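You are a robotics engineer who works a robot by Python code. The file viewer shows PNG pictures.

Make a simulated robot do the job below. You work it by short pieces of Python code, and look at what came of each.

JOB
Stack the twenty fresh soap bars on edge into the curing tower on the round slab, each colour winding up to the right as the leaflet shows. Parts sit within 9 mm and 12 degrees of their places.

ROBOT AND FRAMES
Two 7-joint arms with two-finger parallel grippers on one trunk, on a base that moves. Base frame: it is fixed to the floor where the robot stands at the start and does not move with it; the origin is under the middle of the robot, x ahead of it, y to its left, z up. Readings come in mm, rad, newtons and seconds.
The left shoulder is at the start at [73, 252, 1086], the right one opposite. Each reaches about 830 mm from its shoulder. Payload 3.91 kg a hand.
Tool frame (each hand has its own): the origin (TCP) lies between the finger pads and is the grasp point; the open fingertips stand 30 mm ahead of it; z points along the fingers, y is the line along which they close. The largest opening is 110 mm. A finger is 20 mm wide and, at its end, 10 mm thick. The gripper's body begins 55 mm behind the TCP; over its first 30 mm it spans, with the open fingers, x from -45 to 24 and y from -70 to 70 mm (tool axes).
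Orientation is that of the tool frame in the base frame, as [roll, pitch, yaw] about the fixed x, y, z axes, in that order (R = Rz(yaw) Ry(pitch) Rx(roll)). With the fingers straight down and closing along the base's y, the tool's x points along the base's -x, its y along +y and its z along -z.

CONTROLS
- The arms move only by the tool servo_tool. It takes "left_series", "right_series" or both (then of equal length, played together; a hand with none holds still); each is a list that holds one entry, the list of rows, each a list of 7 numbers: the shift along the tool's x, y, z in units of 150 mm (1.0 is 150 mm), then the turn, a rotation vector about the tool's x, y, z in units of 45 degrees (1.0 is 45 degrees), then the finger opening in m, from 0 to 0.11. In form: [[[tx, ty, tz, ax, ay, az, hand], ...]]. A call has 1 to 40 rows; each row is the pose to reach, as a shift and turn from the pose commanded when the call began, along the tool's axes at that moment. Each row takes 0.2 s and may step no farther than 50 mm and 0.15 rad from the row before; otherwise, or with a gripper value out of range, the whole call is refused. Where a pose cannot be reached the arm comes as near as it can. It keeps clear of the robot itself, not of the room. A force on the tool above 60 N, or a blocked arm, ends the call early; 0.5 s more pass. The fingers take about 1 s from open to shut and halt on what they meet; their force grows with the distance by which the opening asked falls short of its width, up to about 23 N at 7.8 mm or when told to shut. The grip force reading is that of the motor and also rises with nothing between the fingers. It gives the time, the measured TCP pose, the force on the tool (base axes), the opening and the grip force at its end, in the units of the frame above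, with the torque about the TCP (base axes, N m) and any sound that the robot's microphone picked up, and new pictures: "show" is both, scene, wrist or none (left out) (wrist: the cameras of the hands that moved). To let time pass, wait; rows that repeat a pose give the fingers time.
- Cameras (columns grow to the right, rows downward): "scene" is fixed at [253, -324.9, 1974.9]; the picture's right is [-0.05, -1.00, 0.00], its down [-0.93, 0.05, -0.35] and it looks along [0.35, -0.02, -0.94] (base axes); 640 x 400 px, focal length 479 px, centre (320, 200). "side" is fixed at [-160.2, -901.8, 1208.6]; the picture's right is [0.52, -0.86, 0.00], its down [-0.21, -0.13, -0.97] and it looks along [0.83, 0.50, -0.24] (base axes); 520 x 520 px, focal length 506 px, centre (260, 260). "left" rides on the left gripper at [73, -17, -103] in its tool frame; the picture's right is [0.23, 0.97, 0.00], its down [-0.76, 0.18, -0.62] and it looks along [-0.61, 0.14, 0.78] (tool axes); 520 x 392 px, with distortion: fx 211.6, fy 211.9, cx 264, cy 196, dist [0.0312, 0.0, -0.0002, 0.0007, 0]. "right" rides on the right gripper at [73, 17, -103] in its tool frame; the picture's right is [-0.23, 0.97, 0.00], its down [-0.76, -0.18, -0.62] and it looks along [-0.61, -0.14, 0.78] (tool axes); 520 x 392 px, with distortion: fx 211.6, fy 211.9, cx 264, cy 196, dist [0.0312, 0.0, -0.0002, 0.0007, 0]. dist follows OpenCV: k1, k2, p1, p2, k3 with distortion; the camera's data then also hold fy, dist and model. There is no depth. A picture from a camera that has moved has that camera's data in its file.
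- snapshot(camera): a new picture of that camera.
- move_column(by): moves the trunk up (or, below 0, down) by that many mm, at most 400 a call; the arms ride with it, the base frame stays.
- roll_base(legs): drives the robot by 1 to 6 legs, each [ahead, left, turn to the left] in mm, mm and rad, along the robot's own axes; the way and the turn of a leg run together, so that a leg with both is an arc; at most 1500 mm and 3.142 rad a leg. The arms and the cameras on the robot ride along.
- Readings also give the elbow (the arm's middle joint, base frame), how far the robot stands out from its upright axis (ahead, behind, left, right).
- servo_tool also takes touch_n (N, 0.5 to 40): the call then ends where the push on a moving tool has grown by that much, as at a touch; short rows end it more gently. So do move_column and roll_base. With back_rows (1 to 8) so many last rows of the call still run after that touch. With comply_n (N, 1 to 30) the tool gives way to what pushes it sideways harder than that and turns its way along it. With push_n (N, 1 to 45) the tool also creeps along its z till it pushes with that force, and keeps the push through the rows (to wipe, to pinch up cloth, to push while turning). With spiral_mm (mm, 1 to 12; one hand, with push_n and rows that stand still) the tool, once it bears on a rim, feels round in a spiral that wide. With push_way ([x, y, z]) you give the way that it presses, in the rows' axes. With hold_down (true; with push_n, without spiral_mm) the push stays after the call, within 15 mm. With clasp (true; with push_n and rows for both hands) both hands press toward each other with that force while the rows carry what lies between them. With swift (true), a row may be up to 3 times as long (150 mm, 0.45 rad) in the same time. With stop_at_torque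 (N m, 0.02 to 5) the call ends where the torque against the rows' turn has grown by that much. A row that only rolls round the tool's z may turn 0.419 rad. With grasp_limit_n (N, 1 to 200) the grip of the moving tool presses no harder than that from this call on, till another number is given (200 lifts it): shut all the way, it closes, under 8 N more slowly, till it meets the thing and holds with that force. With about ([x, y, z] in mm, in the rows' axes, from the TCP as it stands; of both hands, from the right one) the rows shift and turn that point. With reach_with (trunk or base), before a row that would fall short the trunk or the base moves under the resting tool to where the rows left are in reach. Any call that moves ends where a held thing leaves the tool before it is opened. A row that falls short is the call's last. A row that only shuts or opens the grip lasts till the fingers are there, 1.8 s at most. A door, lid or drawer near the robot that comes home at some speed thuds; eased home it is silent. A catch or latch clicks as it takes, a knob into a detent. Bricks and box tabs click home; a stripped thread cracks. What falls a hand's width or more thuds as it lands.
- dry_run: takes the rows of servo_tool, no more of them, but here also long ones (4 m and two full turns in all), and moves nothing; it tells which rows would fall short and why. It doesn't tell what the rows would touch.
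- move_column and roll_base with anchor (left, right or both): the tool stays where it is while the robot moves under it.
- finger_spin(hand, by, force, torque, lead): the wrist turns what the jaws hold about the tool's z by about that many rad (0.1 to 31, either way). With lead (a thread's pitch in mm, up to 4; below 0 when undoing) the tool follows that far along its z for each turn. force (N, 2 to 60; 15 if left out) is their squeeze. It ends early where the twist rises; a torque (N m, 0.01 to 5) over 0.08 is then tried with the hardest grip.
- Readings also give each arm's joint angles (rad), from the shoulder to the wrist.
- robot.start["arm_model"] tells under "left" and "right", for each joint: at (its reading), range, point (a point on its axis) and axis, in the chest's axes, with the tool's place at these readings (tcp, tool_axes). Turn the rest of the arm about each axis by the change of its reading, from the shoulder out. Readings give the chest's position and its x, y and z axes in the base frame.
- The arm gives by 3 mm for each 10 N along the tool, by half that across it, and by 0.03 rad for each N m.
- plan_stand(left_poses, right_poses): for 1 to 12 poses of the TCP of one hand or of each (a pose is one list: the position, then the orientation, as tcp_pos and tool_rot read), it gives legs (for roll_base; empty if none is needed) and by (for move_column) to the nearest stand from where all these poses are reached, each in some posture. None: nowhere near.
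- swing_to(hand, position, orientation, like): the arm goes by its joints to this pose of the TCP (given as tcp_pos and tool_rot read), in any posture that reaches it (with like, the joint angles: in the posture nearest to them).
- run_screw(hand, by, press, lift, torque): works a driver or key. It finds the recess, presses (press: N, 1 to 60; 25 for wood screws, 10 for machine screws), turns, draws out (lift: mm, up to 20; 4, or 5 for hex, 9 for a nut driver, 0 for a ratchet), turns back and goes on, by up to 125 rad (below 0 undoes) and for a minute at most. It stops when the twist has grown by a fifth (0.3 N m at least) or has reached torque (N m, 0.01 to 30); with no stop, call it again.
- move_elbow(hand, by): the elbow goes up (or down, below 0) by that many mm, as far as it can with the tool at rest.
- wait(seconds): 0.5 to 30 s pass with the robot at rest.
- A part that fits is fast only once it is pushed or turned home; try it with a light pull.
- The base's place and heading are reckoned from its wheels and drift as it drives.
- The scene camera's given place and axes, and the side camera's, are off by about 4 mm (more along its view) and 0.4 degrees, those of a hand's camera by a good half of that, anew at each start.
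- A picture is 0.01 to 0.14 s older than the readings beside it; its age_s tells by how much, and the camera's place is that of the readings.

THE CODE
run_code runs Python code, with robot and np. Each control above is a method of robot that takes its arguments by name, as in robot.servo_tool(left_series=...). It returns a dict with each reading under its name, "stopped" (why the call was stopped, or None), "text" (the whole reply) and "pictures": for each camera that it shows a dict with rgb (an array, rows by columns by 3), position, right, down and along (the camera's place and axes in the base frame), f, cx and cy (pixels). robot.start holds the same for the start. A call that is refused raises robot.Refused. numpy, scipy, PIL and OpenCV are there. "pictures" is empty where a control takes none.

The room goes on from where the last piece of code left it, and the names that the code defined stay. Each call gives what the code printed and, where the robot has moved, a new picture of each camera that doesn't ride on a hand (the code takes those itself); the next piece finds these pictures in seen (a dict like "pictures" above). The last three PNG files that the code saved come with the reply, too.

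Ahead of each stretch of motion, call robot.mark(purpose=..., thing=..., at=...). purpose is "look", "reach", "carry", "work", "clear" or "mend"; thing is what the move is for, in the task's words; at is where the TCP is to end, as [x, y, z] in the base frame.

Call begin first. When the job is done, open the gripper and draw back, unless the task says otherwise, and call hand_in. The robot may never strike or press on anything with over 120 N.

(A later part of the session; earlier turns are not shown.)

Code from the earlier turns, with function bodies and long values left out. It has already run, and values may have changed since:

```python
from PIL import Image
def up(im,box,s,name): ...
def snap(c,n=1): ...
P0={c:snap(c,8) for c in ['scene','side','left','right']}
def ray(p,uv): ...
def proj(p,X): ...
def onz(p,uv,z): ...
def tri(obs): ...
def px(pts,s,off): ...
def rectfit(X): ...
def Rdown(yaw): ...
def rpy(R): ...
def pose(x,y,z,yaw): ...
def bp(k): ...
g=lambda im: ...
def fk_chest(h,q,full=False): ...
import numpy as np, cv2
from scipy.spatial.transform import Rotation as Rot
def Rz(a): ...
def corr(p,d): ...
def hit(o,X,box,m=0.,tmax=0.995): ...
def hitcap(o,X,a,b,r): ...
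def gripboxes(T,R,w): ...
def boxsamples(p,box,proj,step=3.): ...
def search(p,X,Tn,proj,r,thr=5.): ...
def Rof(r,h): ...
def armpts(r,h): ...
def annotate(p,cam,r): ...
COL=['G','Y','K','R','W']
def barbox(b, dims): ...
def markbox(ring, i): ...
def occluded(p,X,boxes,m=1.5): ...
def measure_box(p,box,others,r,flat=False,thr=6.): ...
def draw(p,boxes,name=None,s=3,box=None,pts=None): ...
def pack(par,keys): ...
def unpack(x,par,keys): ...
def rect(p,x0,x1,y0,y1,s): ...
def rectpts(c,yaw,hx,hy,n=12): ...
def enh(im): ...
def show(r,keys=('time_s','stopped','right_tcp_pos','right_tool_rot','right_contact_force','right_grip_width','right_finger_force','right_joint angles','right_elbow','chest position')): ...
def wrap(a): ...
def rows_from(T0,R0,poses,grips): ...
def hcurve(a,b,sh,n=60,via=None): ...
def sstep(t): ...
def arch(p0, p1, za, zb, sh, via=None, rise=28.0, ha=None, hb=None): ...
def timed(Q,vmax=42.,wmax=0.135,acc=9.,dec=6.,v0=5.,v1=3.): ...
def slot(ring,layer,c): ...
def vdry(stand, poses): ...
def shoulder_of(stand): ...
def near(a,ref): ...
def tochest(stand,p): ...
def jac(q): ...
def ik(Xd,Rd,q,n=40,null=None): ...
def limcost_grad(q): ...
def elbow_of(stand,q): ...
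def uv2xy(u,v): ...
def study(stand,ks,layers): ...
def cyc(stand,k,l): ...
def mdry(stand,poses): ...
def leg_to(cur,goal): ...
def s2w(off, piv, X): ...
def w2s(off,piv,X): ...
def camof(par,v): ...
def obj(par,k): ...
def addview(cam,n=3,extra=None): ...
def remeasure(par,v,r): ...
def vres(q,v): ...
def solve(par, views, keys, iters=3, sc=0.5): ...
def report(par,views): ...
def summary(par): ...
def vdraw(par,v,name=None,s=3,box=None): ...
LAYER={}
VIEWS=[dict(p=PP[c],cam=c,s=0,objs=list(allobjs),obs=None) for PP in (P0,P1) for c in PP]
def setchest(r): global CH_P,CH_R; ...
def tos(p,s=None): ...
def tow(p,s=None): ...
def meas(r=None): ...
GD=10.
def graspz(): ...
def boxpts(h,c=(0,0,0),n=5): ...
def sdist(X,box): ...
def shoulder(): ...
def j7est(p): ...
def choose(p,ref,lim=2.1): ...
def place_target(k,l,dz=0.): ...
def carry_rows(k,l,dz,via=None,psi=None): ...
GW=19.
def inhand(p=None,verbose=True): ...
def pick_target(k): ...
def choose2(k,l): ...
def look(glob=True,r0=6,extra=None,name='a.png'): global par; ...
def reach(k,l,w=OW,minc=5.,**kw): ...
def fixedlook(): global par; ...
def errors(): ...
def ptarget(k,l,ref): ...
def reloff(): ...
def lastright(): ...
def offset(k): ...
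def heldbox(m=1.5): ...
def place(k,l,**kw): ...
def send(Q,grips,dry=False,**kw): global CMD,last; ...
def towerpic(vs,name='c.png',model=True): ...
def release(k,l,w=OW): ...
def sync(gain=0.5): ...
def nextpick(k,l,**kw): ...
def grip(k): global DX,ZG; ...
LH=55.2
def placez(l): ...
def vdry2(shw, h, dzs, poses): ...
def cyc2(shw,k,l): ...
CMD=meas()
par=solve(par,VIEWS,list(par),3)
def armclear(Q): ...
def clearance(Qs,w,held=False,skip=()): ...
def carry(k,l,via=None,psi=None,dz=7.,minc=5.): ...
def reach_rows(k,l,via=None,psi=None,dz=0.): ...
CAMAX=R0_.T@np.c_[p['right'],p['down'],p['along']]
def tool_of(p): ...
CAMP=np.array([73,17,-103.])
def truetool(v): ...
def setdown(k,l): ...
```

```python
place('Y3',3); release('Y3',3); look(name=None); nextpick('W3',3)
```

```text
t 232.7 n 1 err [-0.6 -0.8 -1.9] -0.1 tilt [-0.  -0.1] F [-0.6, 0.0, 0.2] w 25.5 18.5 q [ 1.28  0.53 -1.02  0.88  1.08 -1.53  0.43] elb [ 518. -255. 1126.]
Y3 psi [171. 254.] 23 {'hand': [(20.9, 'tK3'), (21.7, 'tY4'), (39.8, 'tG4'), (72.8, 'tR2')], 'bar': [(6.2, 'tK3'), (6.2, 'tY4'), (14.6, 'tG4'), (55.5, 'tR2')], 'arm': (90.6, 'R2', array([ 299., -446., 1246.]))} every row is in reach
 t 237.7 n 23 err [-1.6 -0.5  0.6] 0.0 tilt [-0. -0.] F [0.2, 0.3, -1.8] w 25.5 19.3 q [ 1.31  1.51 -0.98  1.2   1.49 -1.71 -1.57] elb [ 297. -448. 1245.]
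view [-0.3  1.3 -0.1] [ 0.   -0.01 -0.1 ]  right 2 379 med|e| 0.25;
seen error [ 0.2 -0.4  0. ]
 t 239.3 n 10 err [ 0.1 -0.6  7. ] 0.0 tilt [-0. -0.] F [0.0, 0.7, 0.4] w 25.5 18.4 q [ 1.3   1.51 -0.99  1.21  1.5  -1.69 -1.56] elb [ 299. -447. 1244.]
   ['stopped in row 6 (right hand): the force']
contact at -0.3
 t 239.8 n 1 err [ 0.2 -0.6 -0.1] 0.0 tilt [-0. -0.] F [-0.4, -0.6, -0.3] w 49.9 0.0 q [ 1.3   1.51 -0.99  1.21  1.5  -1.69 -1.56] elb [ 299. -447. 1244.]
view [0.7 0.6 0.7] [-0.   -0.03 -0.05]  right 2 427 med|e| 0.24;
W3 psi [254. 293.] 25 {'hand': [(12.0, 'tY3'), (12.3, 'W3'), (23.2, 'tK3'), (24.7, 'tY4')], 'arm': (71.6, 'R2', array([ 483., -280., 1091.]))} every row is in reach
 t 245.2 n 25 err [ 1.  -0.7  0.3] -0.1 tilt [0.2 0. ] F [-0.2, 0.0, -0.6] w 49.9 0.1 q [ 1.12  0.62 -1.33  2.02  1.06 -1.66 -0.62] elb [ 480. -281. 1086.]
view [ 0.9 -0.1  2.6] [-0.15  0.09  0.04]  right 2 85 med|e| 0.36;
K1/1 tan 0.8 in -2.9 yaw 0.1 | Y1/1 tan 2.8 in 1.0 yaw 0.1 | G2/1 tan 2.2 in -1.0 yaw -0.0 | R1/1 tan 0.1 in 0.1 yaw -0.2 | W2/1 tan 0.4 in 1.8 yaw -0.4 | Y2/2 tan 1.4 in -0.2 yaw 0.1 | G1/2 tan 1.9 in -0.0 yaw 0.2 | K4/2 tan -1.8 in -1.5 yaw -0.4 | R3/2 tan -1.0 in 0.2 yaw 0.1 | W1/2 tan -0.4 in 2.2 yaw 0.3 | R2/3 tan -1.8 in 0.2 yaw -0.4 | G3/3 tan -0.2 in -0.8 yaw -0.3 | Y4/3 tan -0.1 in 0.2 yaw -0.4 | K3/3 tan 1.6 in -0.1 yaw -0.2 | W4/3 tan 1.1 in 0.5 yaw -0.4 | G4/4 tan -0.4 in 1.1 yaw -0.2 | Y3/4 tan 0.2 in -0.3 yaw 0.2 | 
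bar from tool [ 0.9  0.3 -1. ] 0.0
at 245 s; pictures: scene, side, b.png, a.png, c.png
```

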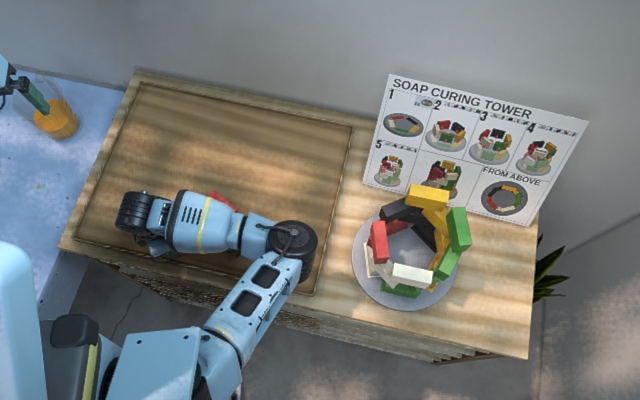

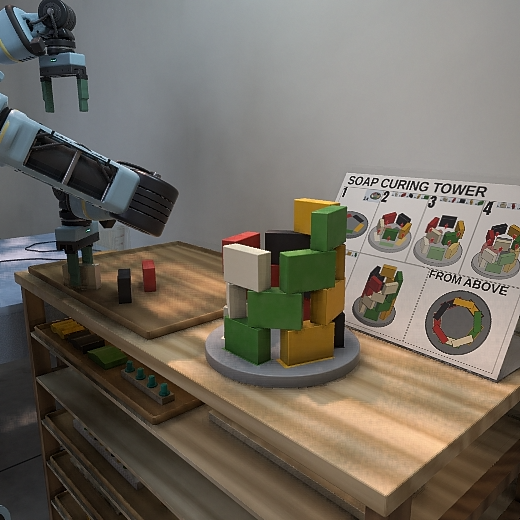

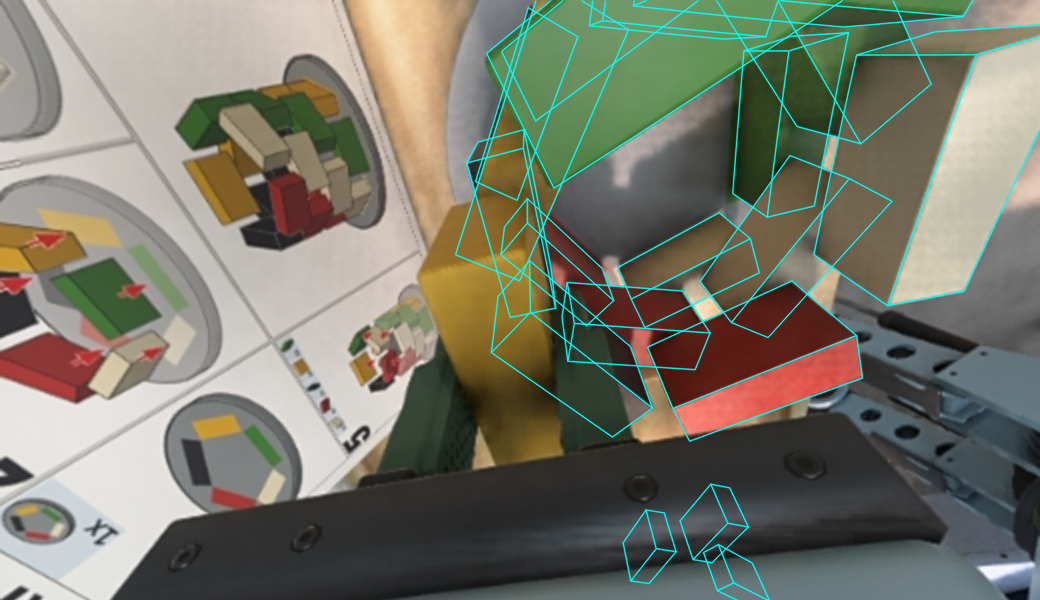

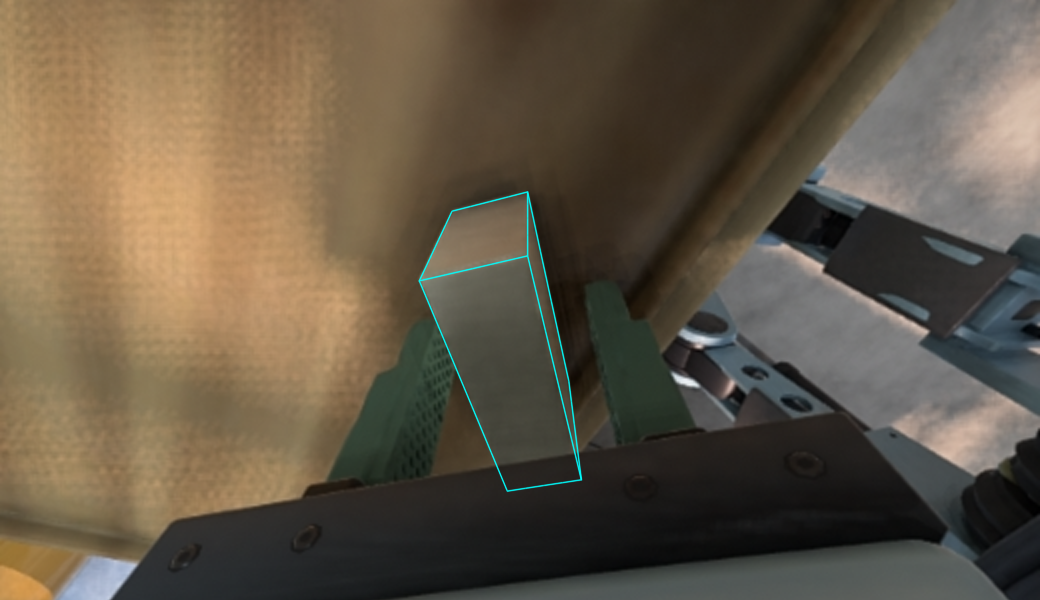

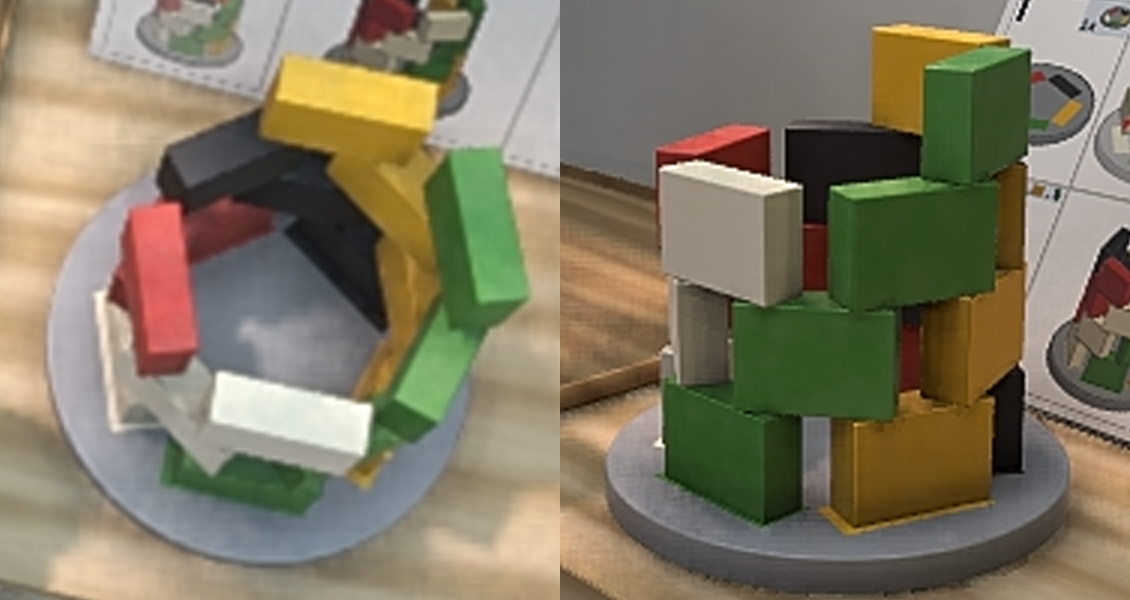

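```python
place('W3',3,psi=np.radians(290)); release('W3',3); look(name=None); nextpick('K2',3)
```

```text
t 246.3 n 1 err [ 1. -1. -0.] -0.1 tilt [ 0.1 -0. ] F [0.1, -0.5, -0.2] w 25.7 18.7 q [ 1.12  0.62 -1.33  2.02  1.06 -1.66 -0.62] elb [ 480. -281. 1086.]
W3 psi [293. 290.] 26 {'hand': [(22.5, 'tW4'), (23.0, 'tG3'), (37.4, 'tG4'), (63.5, 'K2')], 'bar': [(7.9, 'tG3'), (7.9, 'tW4'), (12.4, 'tG4'), (38.9, 'K2')], 'arm': (72.5, 'R2', array([ 156., -437., 1300.]))} every row is in reach
 t 252.0 n 26 err [-1.3  1.3  0. ] -0.1 tilt [-0.1  0.2] F [0.0, 0.5, -0.7] w 25.7 18.2 q [ 1.37  1.98 -1.27  1.6   1.71 -1.53 -2.23] elb [ 156. -435. 1299.]
view [1.  0.8 1. ] [-0.03 -0.08  0.02]  right 2 454 med|e| 0.26;
seen error [-0.5  1.3  0.7]
 t 253.9 n 10 err [-1.   2.4  6.9] -0.1 tilt [-0.1  0. ] F [-0.7, -0.8, 0.2] w 25.7 18.7 q [ 1.36  1.97 -1.29  1.6   1.71 -1.5  -2.23] elb [ 157. -438. 1296.]
   ['stopped in row 7 (right hand): the force']
contact at -0.1
 t 254.5 n 1 err [-1.   2.4 -0.1] -0.1 tilt [-0.1  0. ] F [0.2, -0.8, -0.3] w 49.7 0.1 q [ 1.36  1.97 -1.29  1.6   1.71 -1.5  -2.23] elb [ 157. -438. 1296.]
view [0.6 0.5 0.4] [ 0.11 -0.07  0.01]  right 2 532 med|e| 0.25;
K2 psi [290. 225.] 23 {'hand': [(12.0, 'tW3'), (12.3, 'K2'), (17.5, 'R4'), (24.4, 'tW4')], 'arm': (58.5, 'R2', array([ 404., -382., 1131.]))} every row is in reach
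 t 259.4 n 23 err [-0.5  0.5 -1.2] -0.0 tilt [-0.3 -0.2] F [-0.2, 1.0, -0.2] w 49.7 0.1 q [ 1.02  1.02 -1.22  2.12  1.12 -1.52  0.29] elb [ 404. -379. 1131.]
view [-0.2  1.7 -0.2] [ 0.05  0.02 -0.07]  right 2 79 med|e| 0.18;
K1/1 tan 0.8 in -2.9 yaw 0.1 | Y1/1 tan 2.8 in 1.0 yaw 0.1 | G2/1 tan 2.2 in -1.0 yaw -0.0 | R1/1 tan 0.1 in 0.1 yaw -0.2 | W2/1 tan 0.4 in 1.8 yaw -0.4 | Y2/2 tan 1.4 in -0.2 yaw 0.1 | G1/2 tan 1.9 in -0.0 yaw 0.2 | K4/2 tan -1.8 in -1.5 yaw -0.4 | R3/2 tan -1.0 in 0.2 yaw 0.1 | W1/2 tan -0.4 in 2.2 yaw 0.4 | R2/3 tan -1.8 in 0.2 yaw -0.4 | G3/3 tan -0.2 in -0.8 yaw -0.2 | Y4/3 tan 0.3 in 0.3 yaw -0.4 | K3/3 tan 1.6 in -0.2 yaw -0.0 | W4/3 tan 1.1 in 0.5 yaw -0.3 | G4/4 tan -0.1 in 0.9 yaw 0.2 | Y3/4 tan 0.2 in -0.5 yaw 0.1 | W3/4 tan -0.1 in -0.3 yaw -0.0 | 
bar from tool [1.  1.2 0.7] -0.3
at 259 s; pictures: scene, side, b.png, a.png, c.png
```

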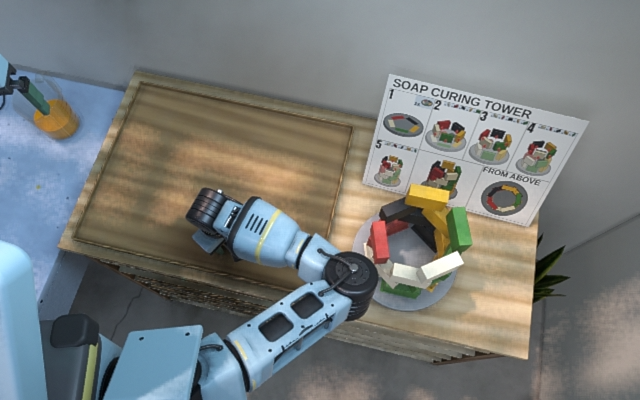

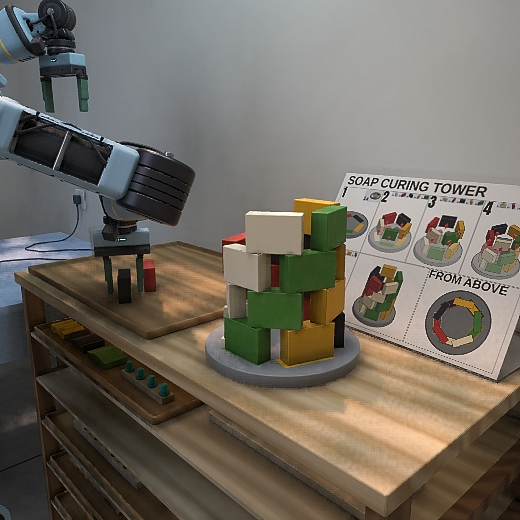

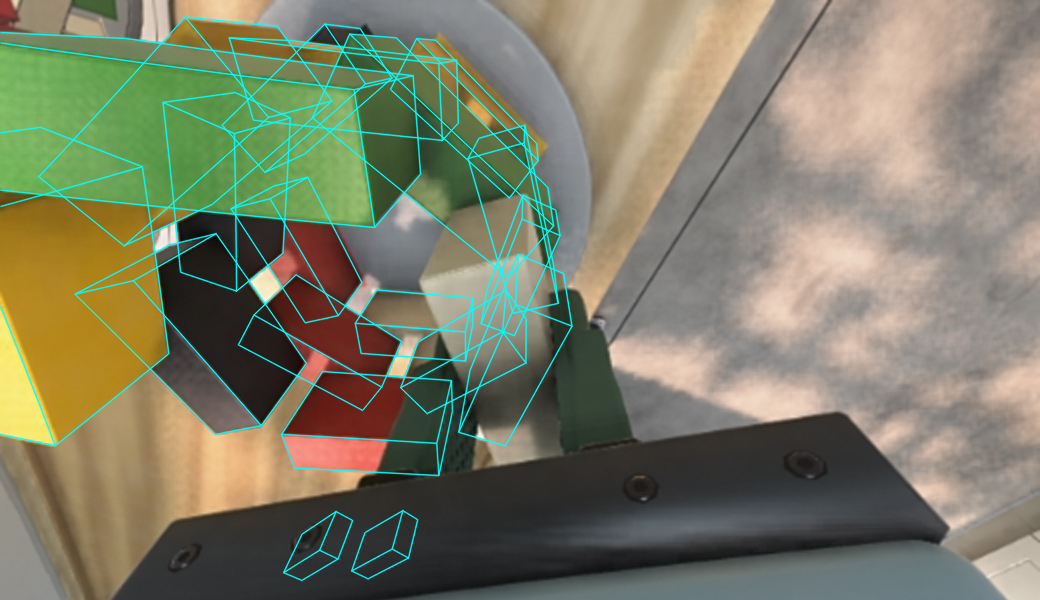

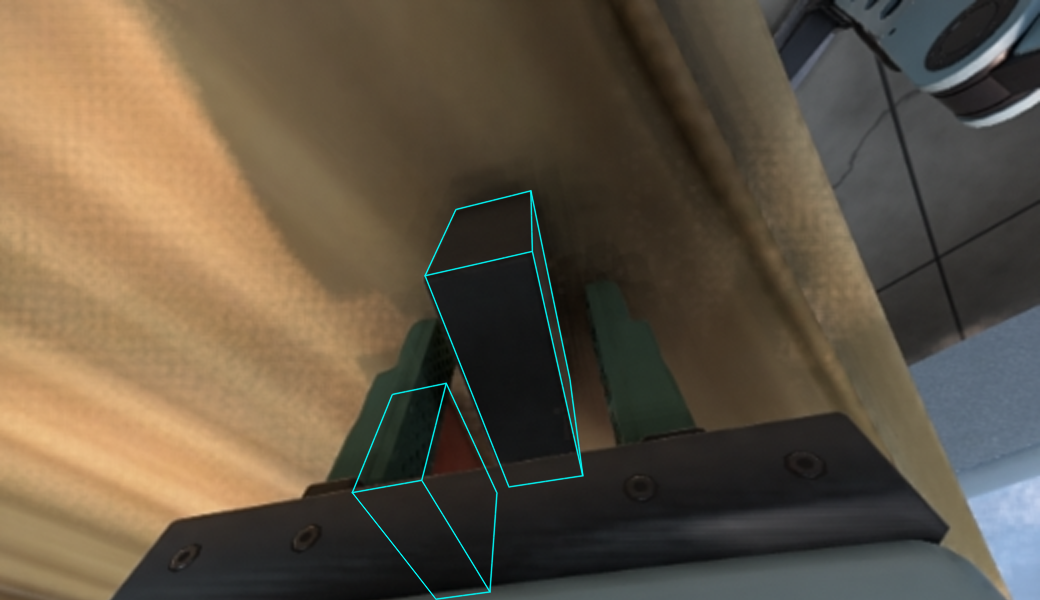

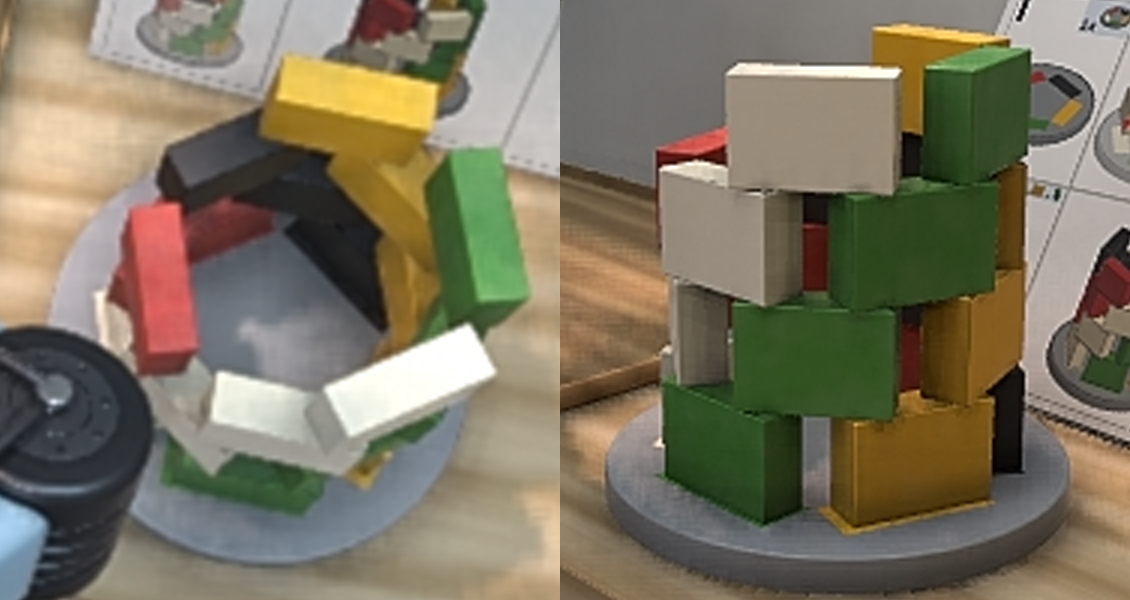

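```python
place('K2',3); release('K2',3); look(name=None); nextpick('R4',3)
```

```text
t 260.6 n 1 err [ 0.2 -2.1 -1. ] 0.2 tilt [ 0.2 -0.2] F [-0.9, -0.2, 0.9] w 25.7 17.8 q [ 1.02  1.03 -1.22  2.12  1.12 -1.52  0.29] elb [ 400. -380. 1128.]
K2 psi [225. 146.] 21 {'hand': [(21.2, 'R4'), (21.5, 'tK3'), (21.8, 'tR2'), (37.2, 'tY3')], 'bar': [(7.1, 'tK3'), (7.1, 'tR2'), (12.0, 'tY3'), (26.3, 'R4')], 'arm': (58.7, 'R2', array([ 247., -451., 1272.]))} every row is in reach
 t 265.1 n 21 err [0.1 0.8 1.3] 0.1 tilt [ 0.2 -0.2] F [0.2, 0.0, -0.9] w 25.7 18.0 q [ 1.18  1.69 -0.96  1.65  1.64 -1.61  0.62] elb [ 247. -450. 1273.]
view [-0.   0.6 -0.3] [ 0.    0.03 -0.13]  right 2 503 med|e| 0.26;
seen error [ 1.1 -0.3  0.5]
 t 266.7 n 10 err [0.3 0.3 6.6] 0.1 tilt [ 0.1 -0.1] F [-0.1, 0.5, -0.3] w 25.7 18.5 q [ 1.16  1.7  -0.98  1.66  1.64 -1.58  0.62] elb [ 243. -447. 1274.]
   ['stopped in row 5 (right hand): the force']
contact at -1.2
 t 267.5 n 1 err [0.4 0.4 0. ] 0.1 tilt [ 0.1 -0.1] F [0.1, -0.1, 0.6] w 49.5 0.1 q [ 1.16  1.7  -0.98  1.66  1.64 -1.58  0.62] elb [ 247. -452. 1275.]
view [-0.6  0.9 -0.2] [-0.04 -0.03 -0.06]  right 2 588 med|e| 0.25;
R4 psi [146. 226.] 21 {'hand': [(10.9, 'tK2'), (12.3, 'R4'), (22.5, 'tR2'), (22.7, 'tK3')], 'arm': (58.2, 'K2', array([ 445., -339., 1110.]))} every row is in reach
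 t 272.3 n 21 err [-1.3  0.   0. ] -0.2 tilt [0.1 0.1] F [0.1, -0.4, 0.4] w 49.5 0.0 q [ 1.06  0.83 -1.12  1.81  1.12 -1.59  0.11] elb [ 444. -336. 1106.]
view [ 0.9 -0.7  0.9] [-0.04  0.1  -0.02]  right 2 84 med|e| 0.28;
K1/1 tan 0.8 in -2.9 yaw 0.1 | Y1/1 tan 2.8 in 1.0 yaw 0.1 | G2/1 tan 2.2 in -1.0 yaw -0.0 | R1/1 tan 0.1 in 0.1 yaw -0.2 | W2/1 tan 0.4 in 1.8 yaw -0.4 | Y2/2 tan 1.4 in -0.2 yaw 0.2 | G1/2 tan 1.9 in -0.1 yaw 0.2 | K4/2 tan -1.8 in -1.5 yaw -0.4 | R3/2 tan -1.0 in 0.2 yaw 0.1 | W1/2 tan -0.5 in 2.2 yaw 0.4 | R2/3 tan -1.9 in 0.2 yaw -0.3 | G3/3 tan -0.2 in -0.8 yaw -0.2 | Y4/3 tan 0.4 in 0.2 yaw -0.4 | K3/3 tan 1.6 in -0.2 yaw 0.0 | W4/3 tan 1.0 in 0.6 yaw -0.4 | G4/4 tan 0.0 in 0.9 yaw 0.2 | Y3/4 tan 0.3 in -0.6 yaw 0.1 | W3/4 tan -0.0 in -0.1 yaw -0.0 | K2/4 tan -0.9 in -0.0 yaw 0.0 | 
bar from tool [ 1.9 -0.  -0.3] 0.1
at 272 s; pictures: scene, side, b.png, a.png, c.png
```

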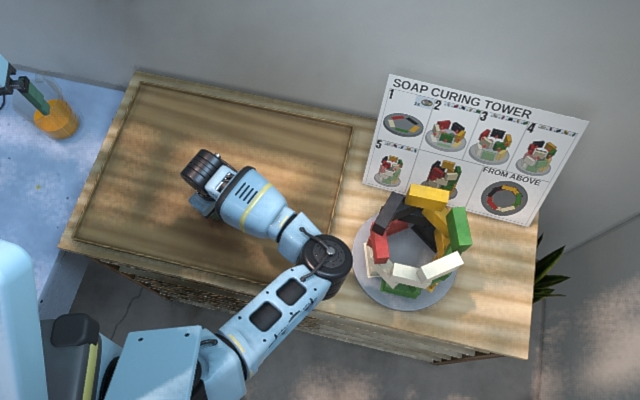

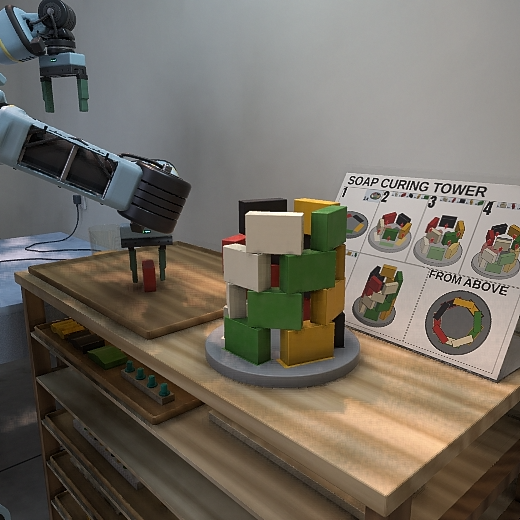

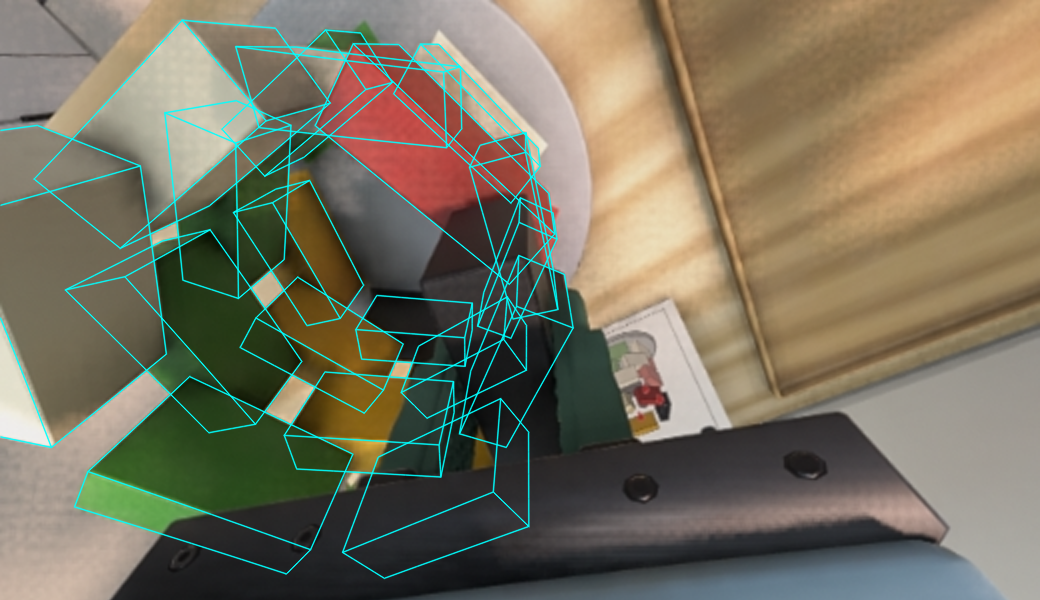

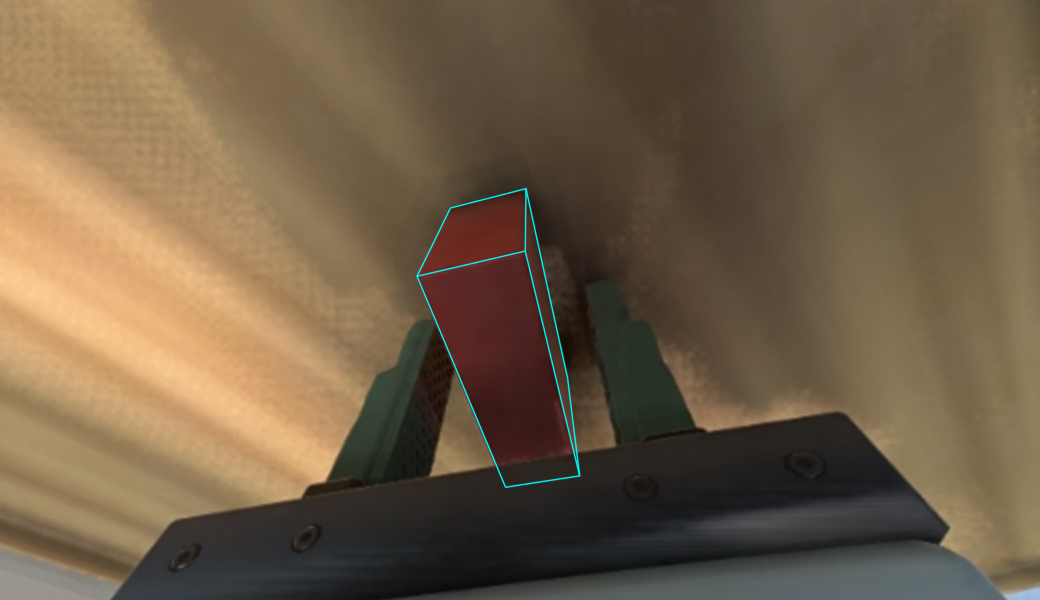

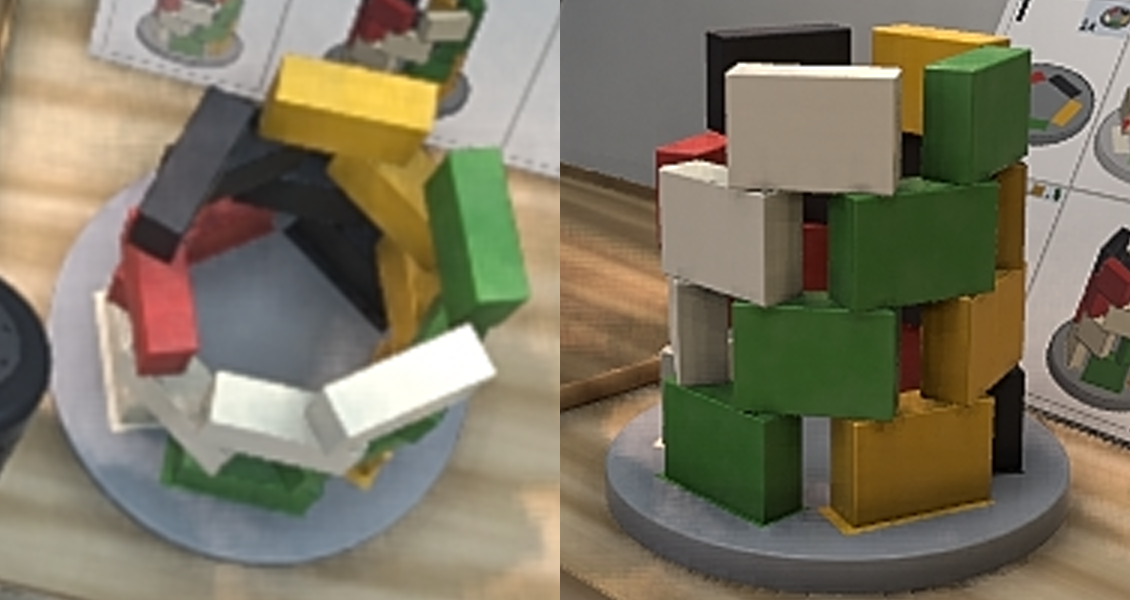

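```python
place('R4',3); release('R4',3); look(name=None); sync()
tg=np.array([600,-130,1130,np.radians(218)])
Q=timed(arch(CMD,tg,CMD[2]+GD+40,1130,shoulder(),None,rise=24,ha=150,hb=0)); c=clearance(Q,50)
dist=np.linalg.norm(Q[:,:2]-CMD[:2],axis=1); W=50+60*sstep((dist-60)/200); d=send(Q,W,True)['text']; print(len(Q),c,d)
assert c['hand'][0][0]>8 and d.startswith('every')
robot.mark(purpose='clear',thing='curing tower',at=[float(v) for v in tg[:3]])
send(Q,W)
# final check, fitted to the last pictures alone
vs=[addview(c,6) for c in('scene','side')]
for r_ in (2.5,1.5):
    for v in vs: remeasure(par,v,r_)
    par=solve(par,VIEWS,list(par),2)
errors(); report(par,vs)
for k in LAYER:
    es=[]
    for v in vs:
        for kk,(Lc,uv,n,gm) in v['obs']:
            if kk=='t'+k: cc,R,h=obj(par,kk); es+=list(np.abs(((proj(camof(par,v),cc+(Lc*h)@R.T)-uv)*n).sum(1)))
    print(k,len(es),np.round(np.median(es),2) if es else None,end='; ')
ideal=[barbox(np.r_[slot(par['ring'],l,c),par['ring'][4]+LH*l],par['dims']) for l in (3,) for c in COL]
a=draw(camof(par,vs[0]),ideal,None,4,(340,170,480,320)); b=draw(camof(par,vs[1]),[],None,3,(190,190,380,390)); Image.fromarray(np.hstack([a,b])).save('a.png')
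d0=cv2.absdiff(P0['scene']['rgb'],vs[0]['p']['rgb']); Image.fromarray(cv2.resize(np.clip(d0.astype(int)*3,0,255).astype(np.uint8),None,fx=2,fy=2)).save('c.png')
```

```text
t 273.4 n 1 err [-1.2 -0.1  0. ] -0.2 tilt [0.1 0.1] F [0.3, 1.1, 0.7] w 25.8 18.0 q [ 1.06  0.83 -1.12  1.81  1.12 -1.59  0.11] elb [ 444. -336. 1106.]
R4 psi [226. 218.] 22 {'hand': [(22.7, 'tR2'), (23.1, 'tW4'), (36.2, 'tK2'), (39.8, 'tW3')], 'bar': [(8.0, 'tR2'), (8.0, 'tW4'), (11.9, 'tK2'), (14.2, 'tW3')], 'arm': (58.8, 'R2', array([ 160., -434., 1313.]))} every row is in reach
 t 278.3 n 22 err [-0.1  0.6 -0.6] 0.1 tilt [-0.  -0.2] F [0.1, -0.2, -0.6] w 25.8 18.8 q [ 1.26  1.98 -1.16  1.88  1.74 -1.48 -0.69] elb [ 161. -435. 1310.]
view [ 0.6  0.9 -0.1] [0.01 0.07 0.06]  right 2 447 med|e| 0.33;
seen error [0.4 0.2 0.2]
 t 280.4 n 10 err [-0.6  0.5  5.5] 0.1 tilt [ 0.1 -0.1] F [-0.1, 0.3, -0.5] w 25.8 18.4 q [ 1.26  1.98 -1.18  1.89  1.73 -1.46 -0.69] elb [ 157. -434. 1309.]
   ['stopped in row 8 (right hand): the force']
contact at -0.9
 t 281.0 n 1 err [ 1.2  0.5 -0.9] 0.1 tilt [ 0.1 -0.1] F [0.5, 1.3, 0.8] w 49.8 0.1 q [ 1.26  1.98 -1.18  1.88  1.73 -1.46 -0.69] elb [ 157. -434. 1309.]
view [ 0.1  0.8 -0.8] [-0.08  0.01 -0.01]  right 2 512 med|e| 0.27;
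16 {'hand': [(12.0, 'tR4'), (24.4, 'tR2'), (25.8, 'tW4'), (29.0, 'tK2')], 'arm': (50.8, 'R4', array([ 452., -367., 1189.]))} every row is in reach
 t 284.7 n 16 err [ 1.1 -0.1 -1. ] -0.2 tilt [0.2 0. ] F [-1.1, -0.4, 0.0] w 109.5 0.1 q [ 1.6   1.03 -1.16  2.11  1.65 -1.85  0.45] elb [ 441. -384. 1233.]
K1/1 tan 0.8 in -2.9 yaw 0.1 | Y1/1 tan 2.8 in 1.0 yaw 0.1 | G2/1 tan 2.2 in -1.0 yaw -0.0 | R1/1 tan 0.1 in 0.1 yaw -0.2 | W2/1 tan 0.4 in 1.8 yaw -0.4 | Y2/2 tan 1.4 in -0.2 yaw 0.2 | G1/2 tan 1.9 in -0.1 yaw 0.2 | K4/2 tan -1.8 in -1.5 yaw -0.4 | R3/2 tan -1.0 in 0.2 yaw 0.1 | W1/2 tan -0.5 in 2.2 yaw 0.4 | R2/3 tan -1.8 in 0.2 yaw -0.3 | G3/3 tan -0.1 in -0.8 yaw -0.2 | Y4/3 tan 0.3 in 0.2 yaw -0.4 | K3/3 tan 1.6 in -0.2 yaw 0.1 | W4/3 tan 1.0 in 0.6 yaw -0.3 | G4/4 tan -0.0 in 0.8 yaw 0.2 | Y3/4 tan 0.2 in -0.6 yaw 0.1 | W3/4 tan 0.0 in -0.2 yaw -0.0 | K2/4 tan -0.9 in 0.0 yaw 0.0 | R4/4 tan -0.9 in -0.1 yaw -0.2 | 
  scene 2 389 med|e| 0.21;  side 2 703 med|e| 0.21;
K1 25 0.11; Y1 66 0.19; G2 81 0.21; R1 7 0.98; W2 3 0.13; Y2 67 0.17; G1 77 0.24; K4 15 0.16; R3 0 None; W1 43 0.3; R2 0 None; G3 82 0.21; Y4 39 0.19; K3 18 0.24; W4 82 0.24; G4 123 0.15; Y3 91 0.18; W3 136 0.26; K2 64 0.21; R4 73 0.21;
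at 285 s; pictures: scene, side, b.png, a.png, c.png
```

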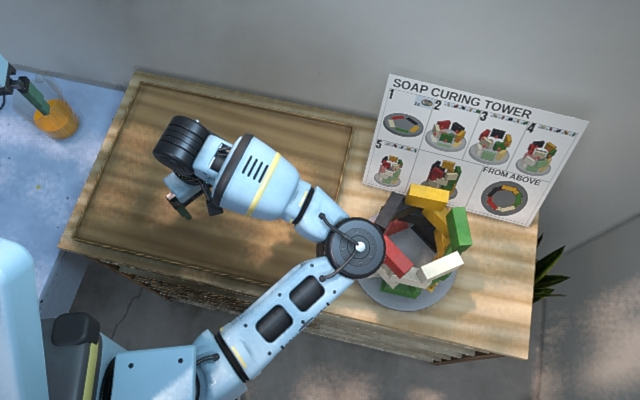

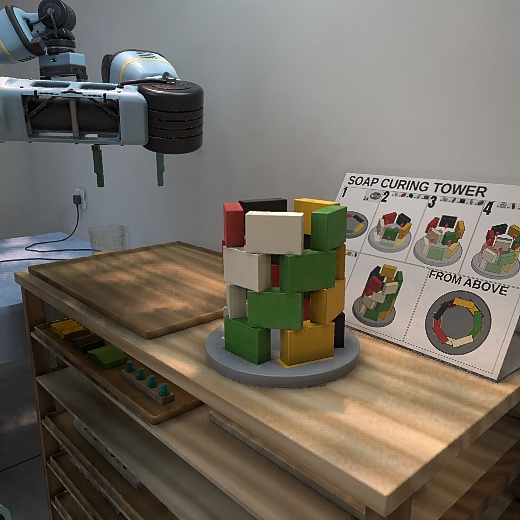

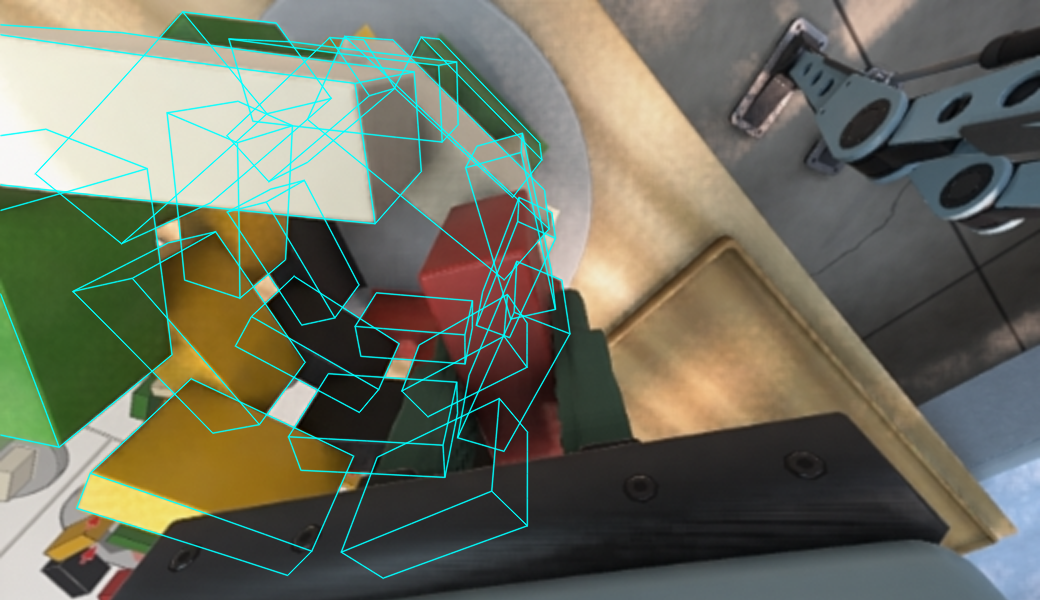

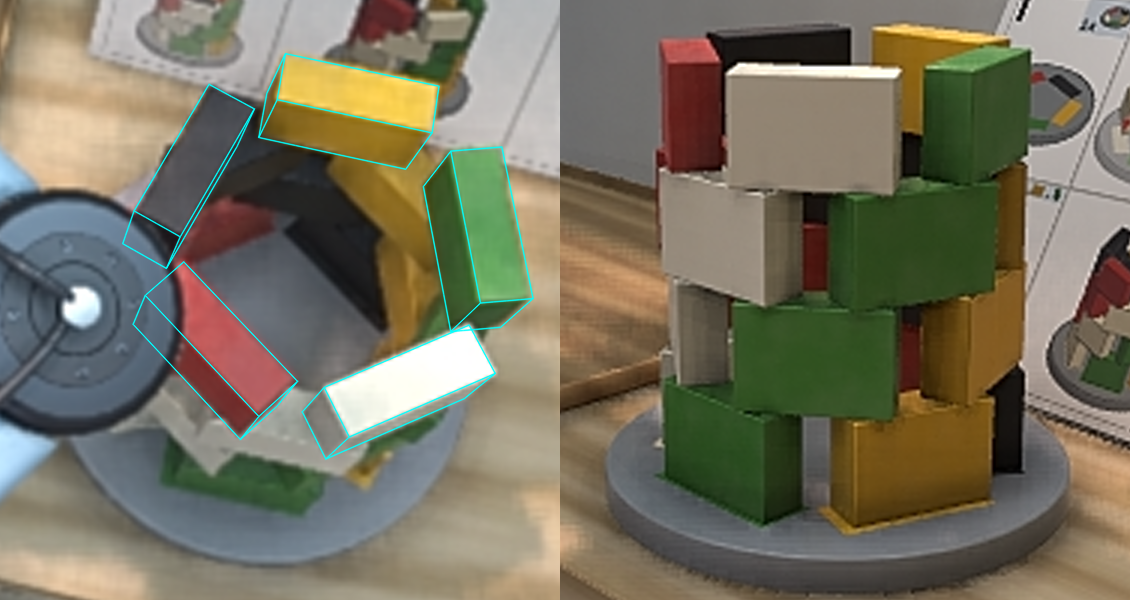

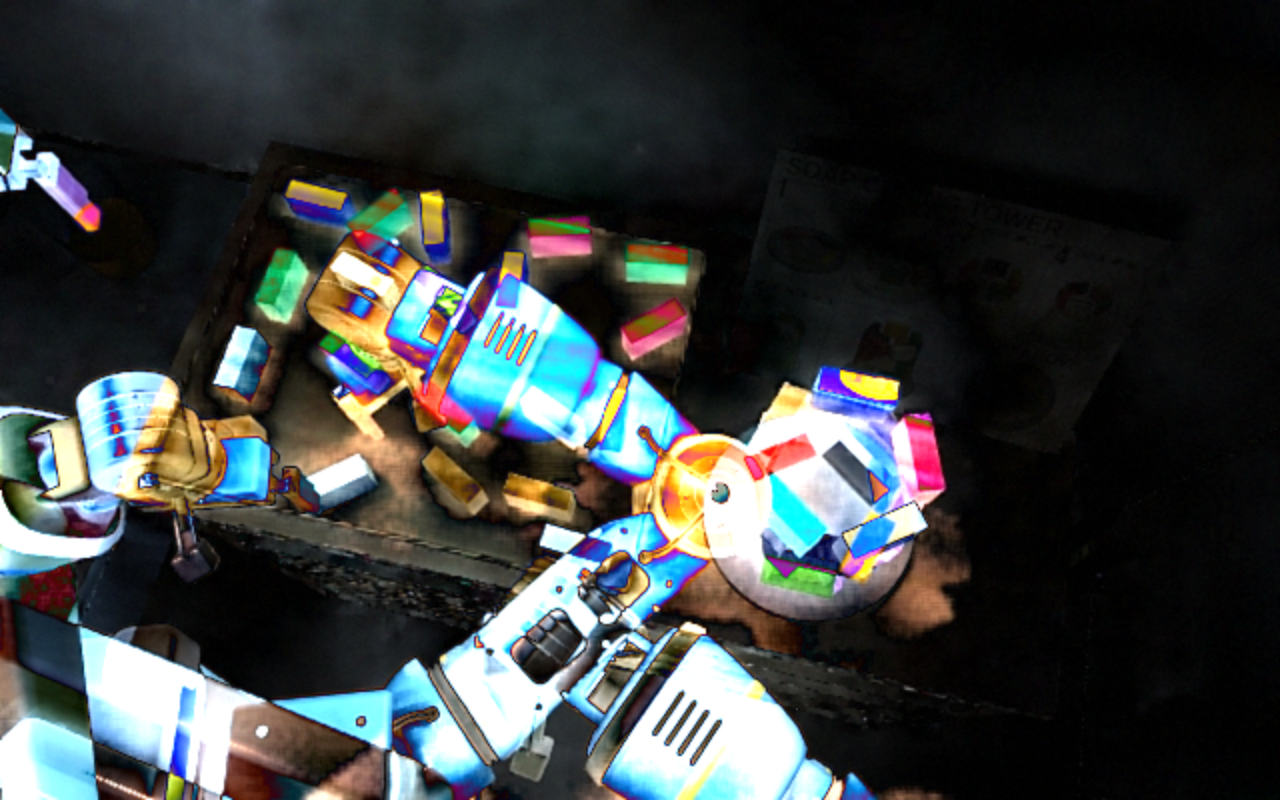

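Request:
hand_in()

```text
Handed in.
```

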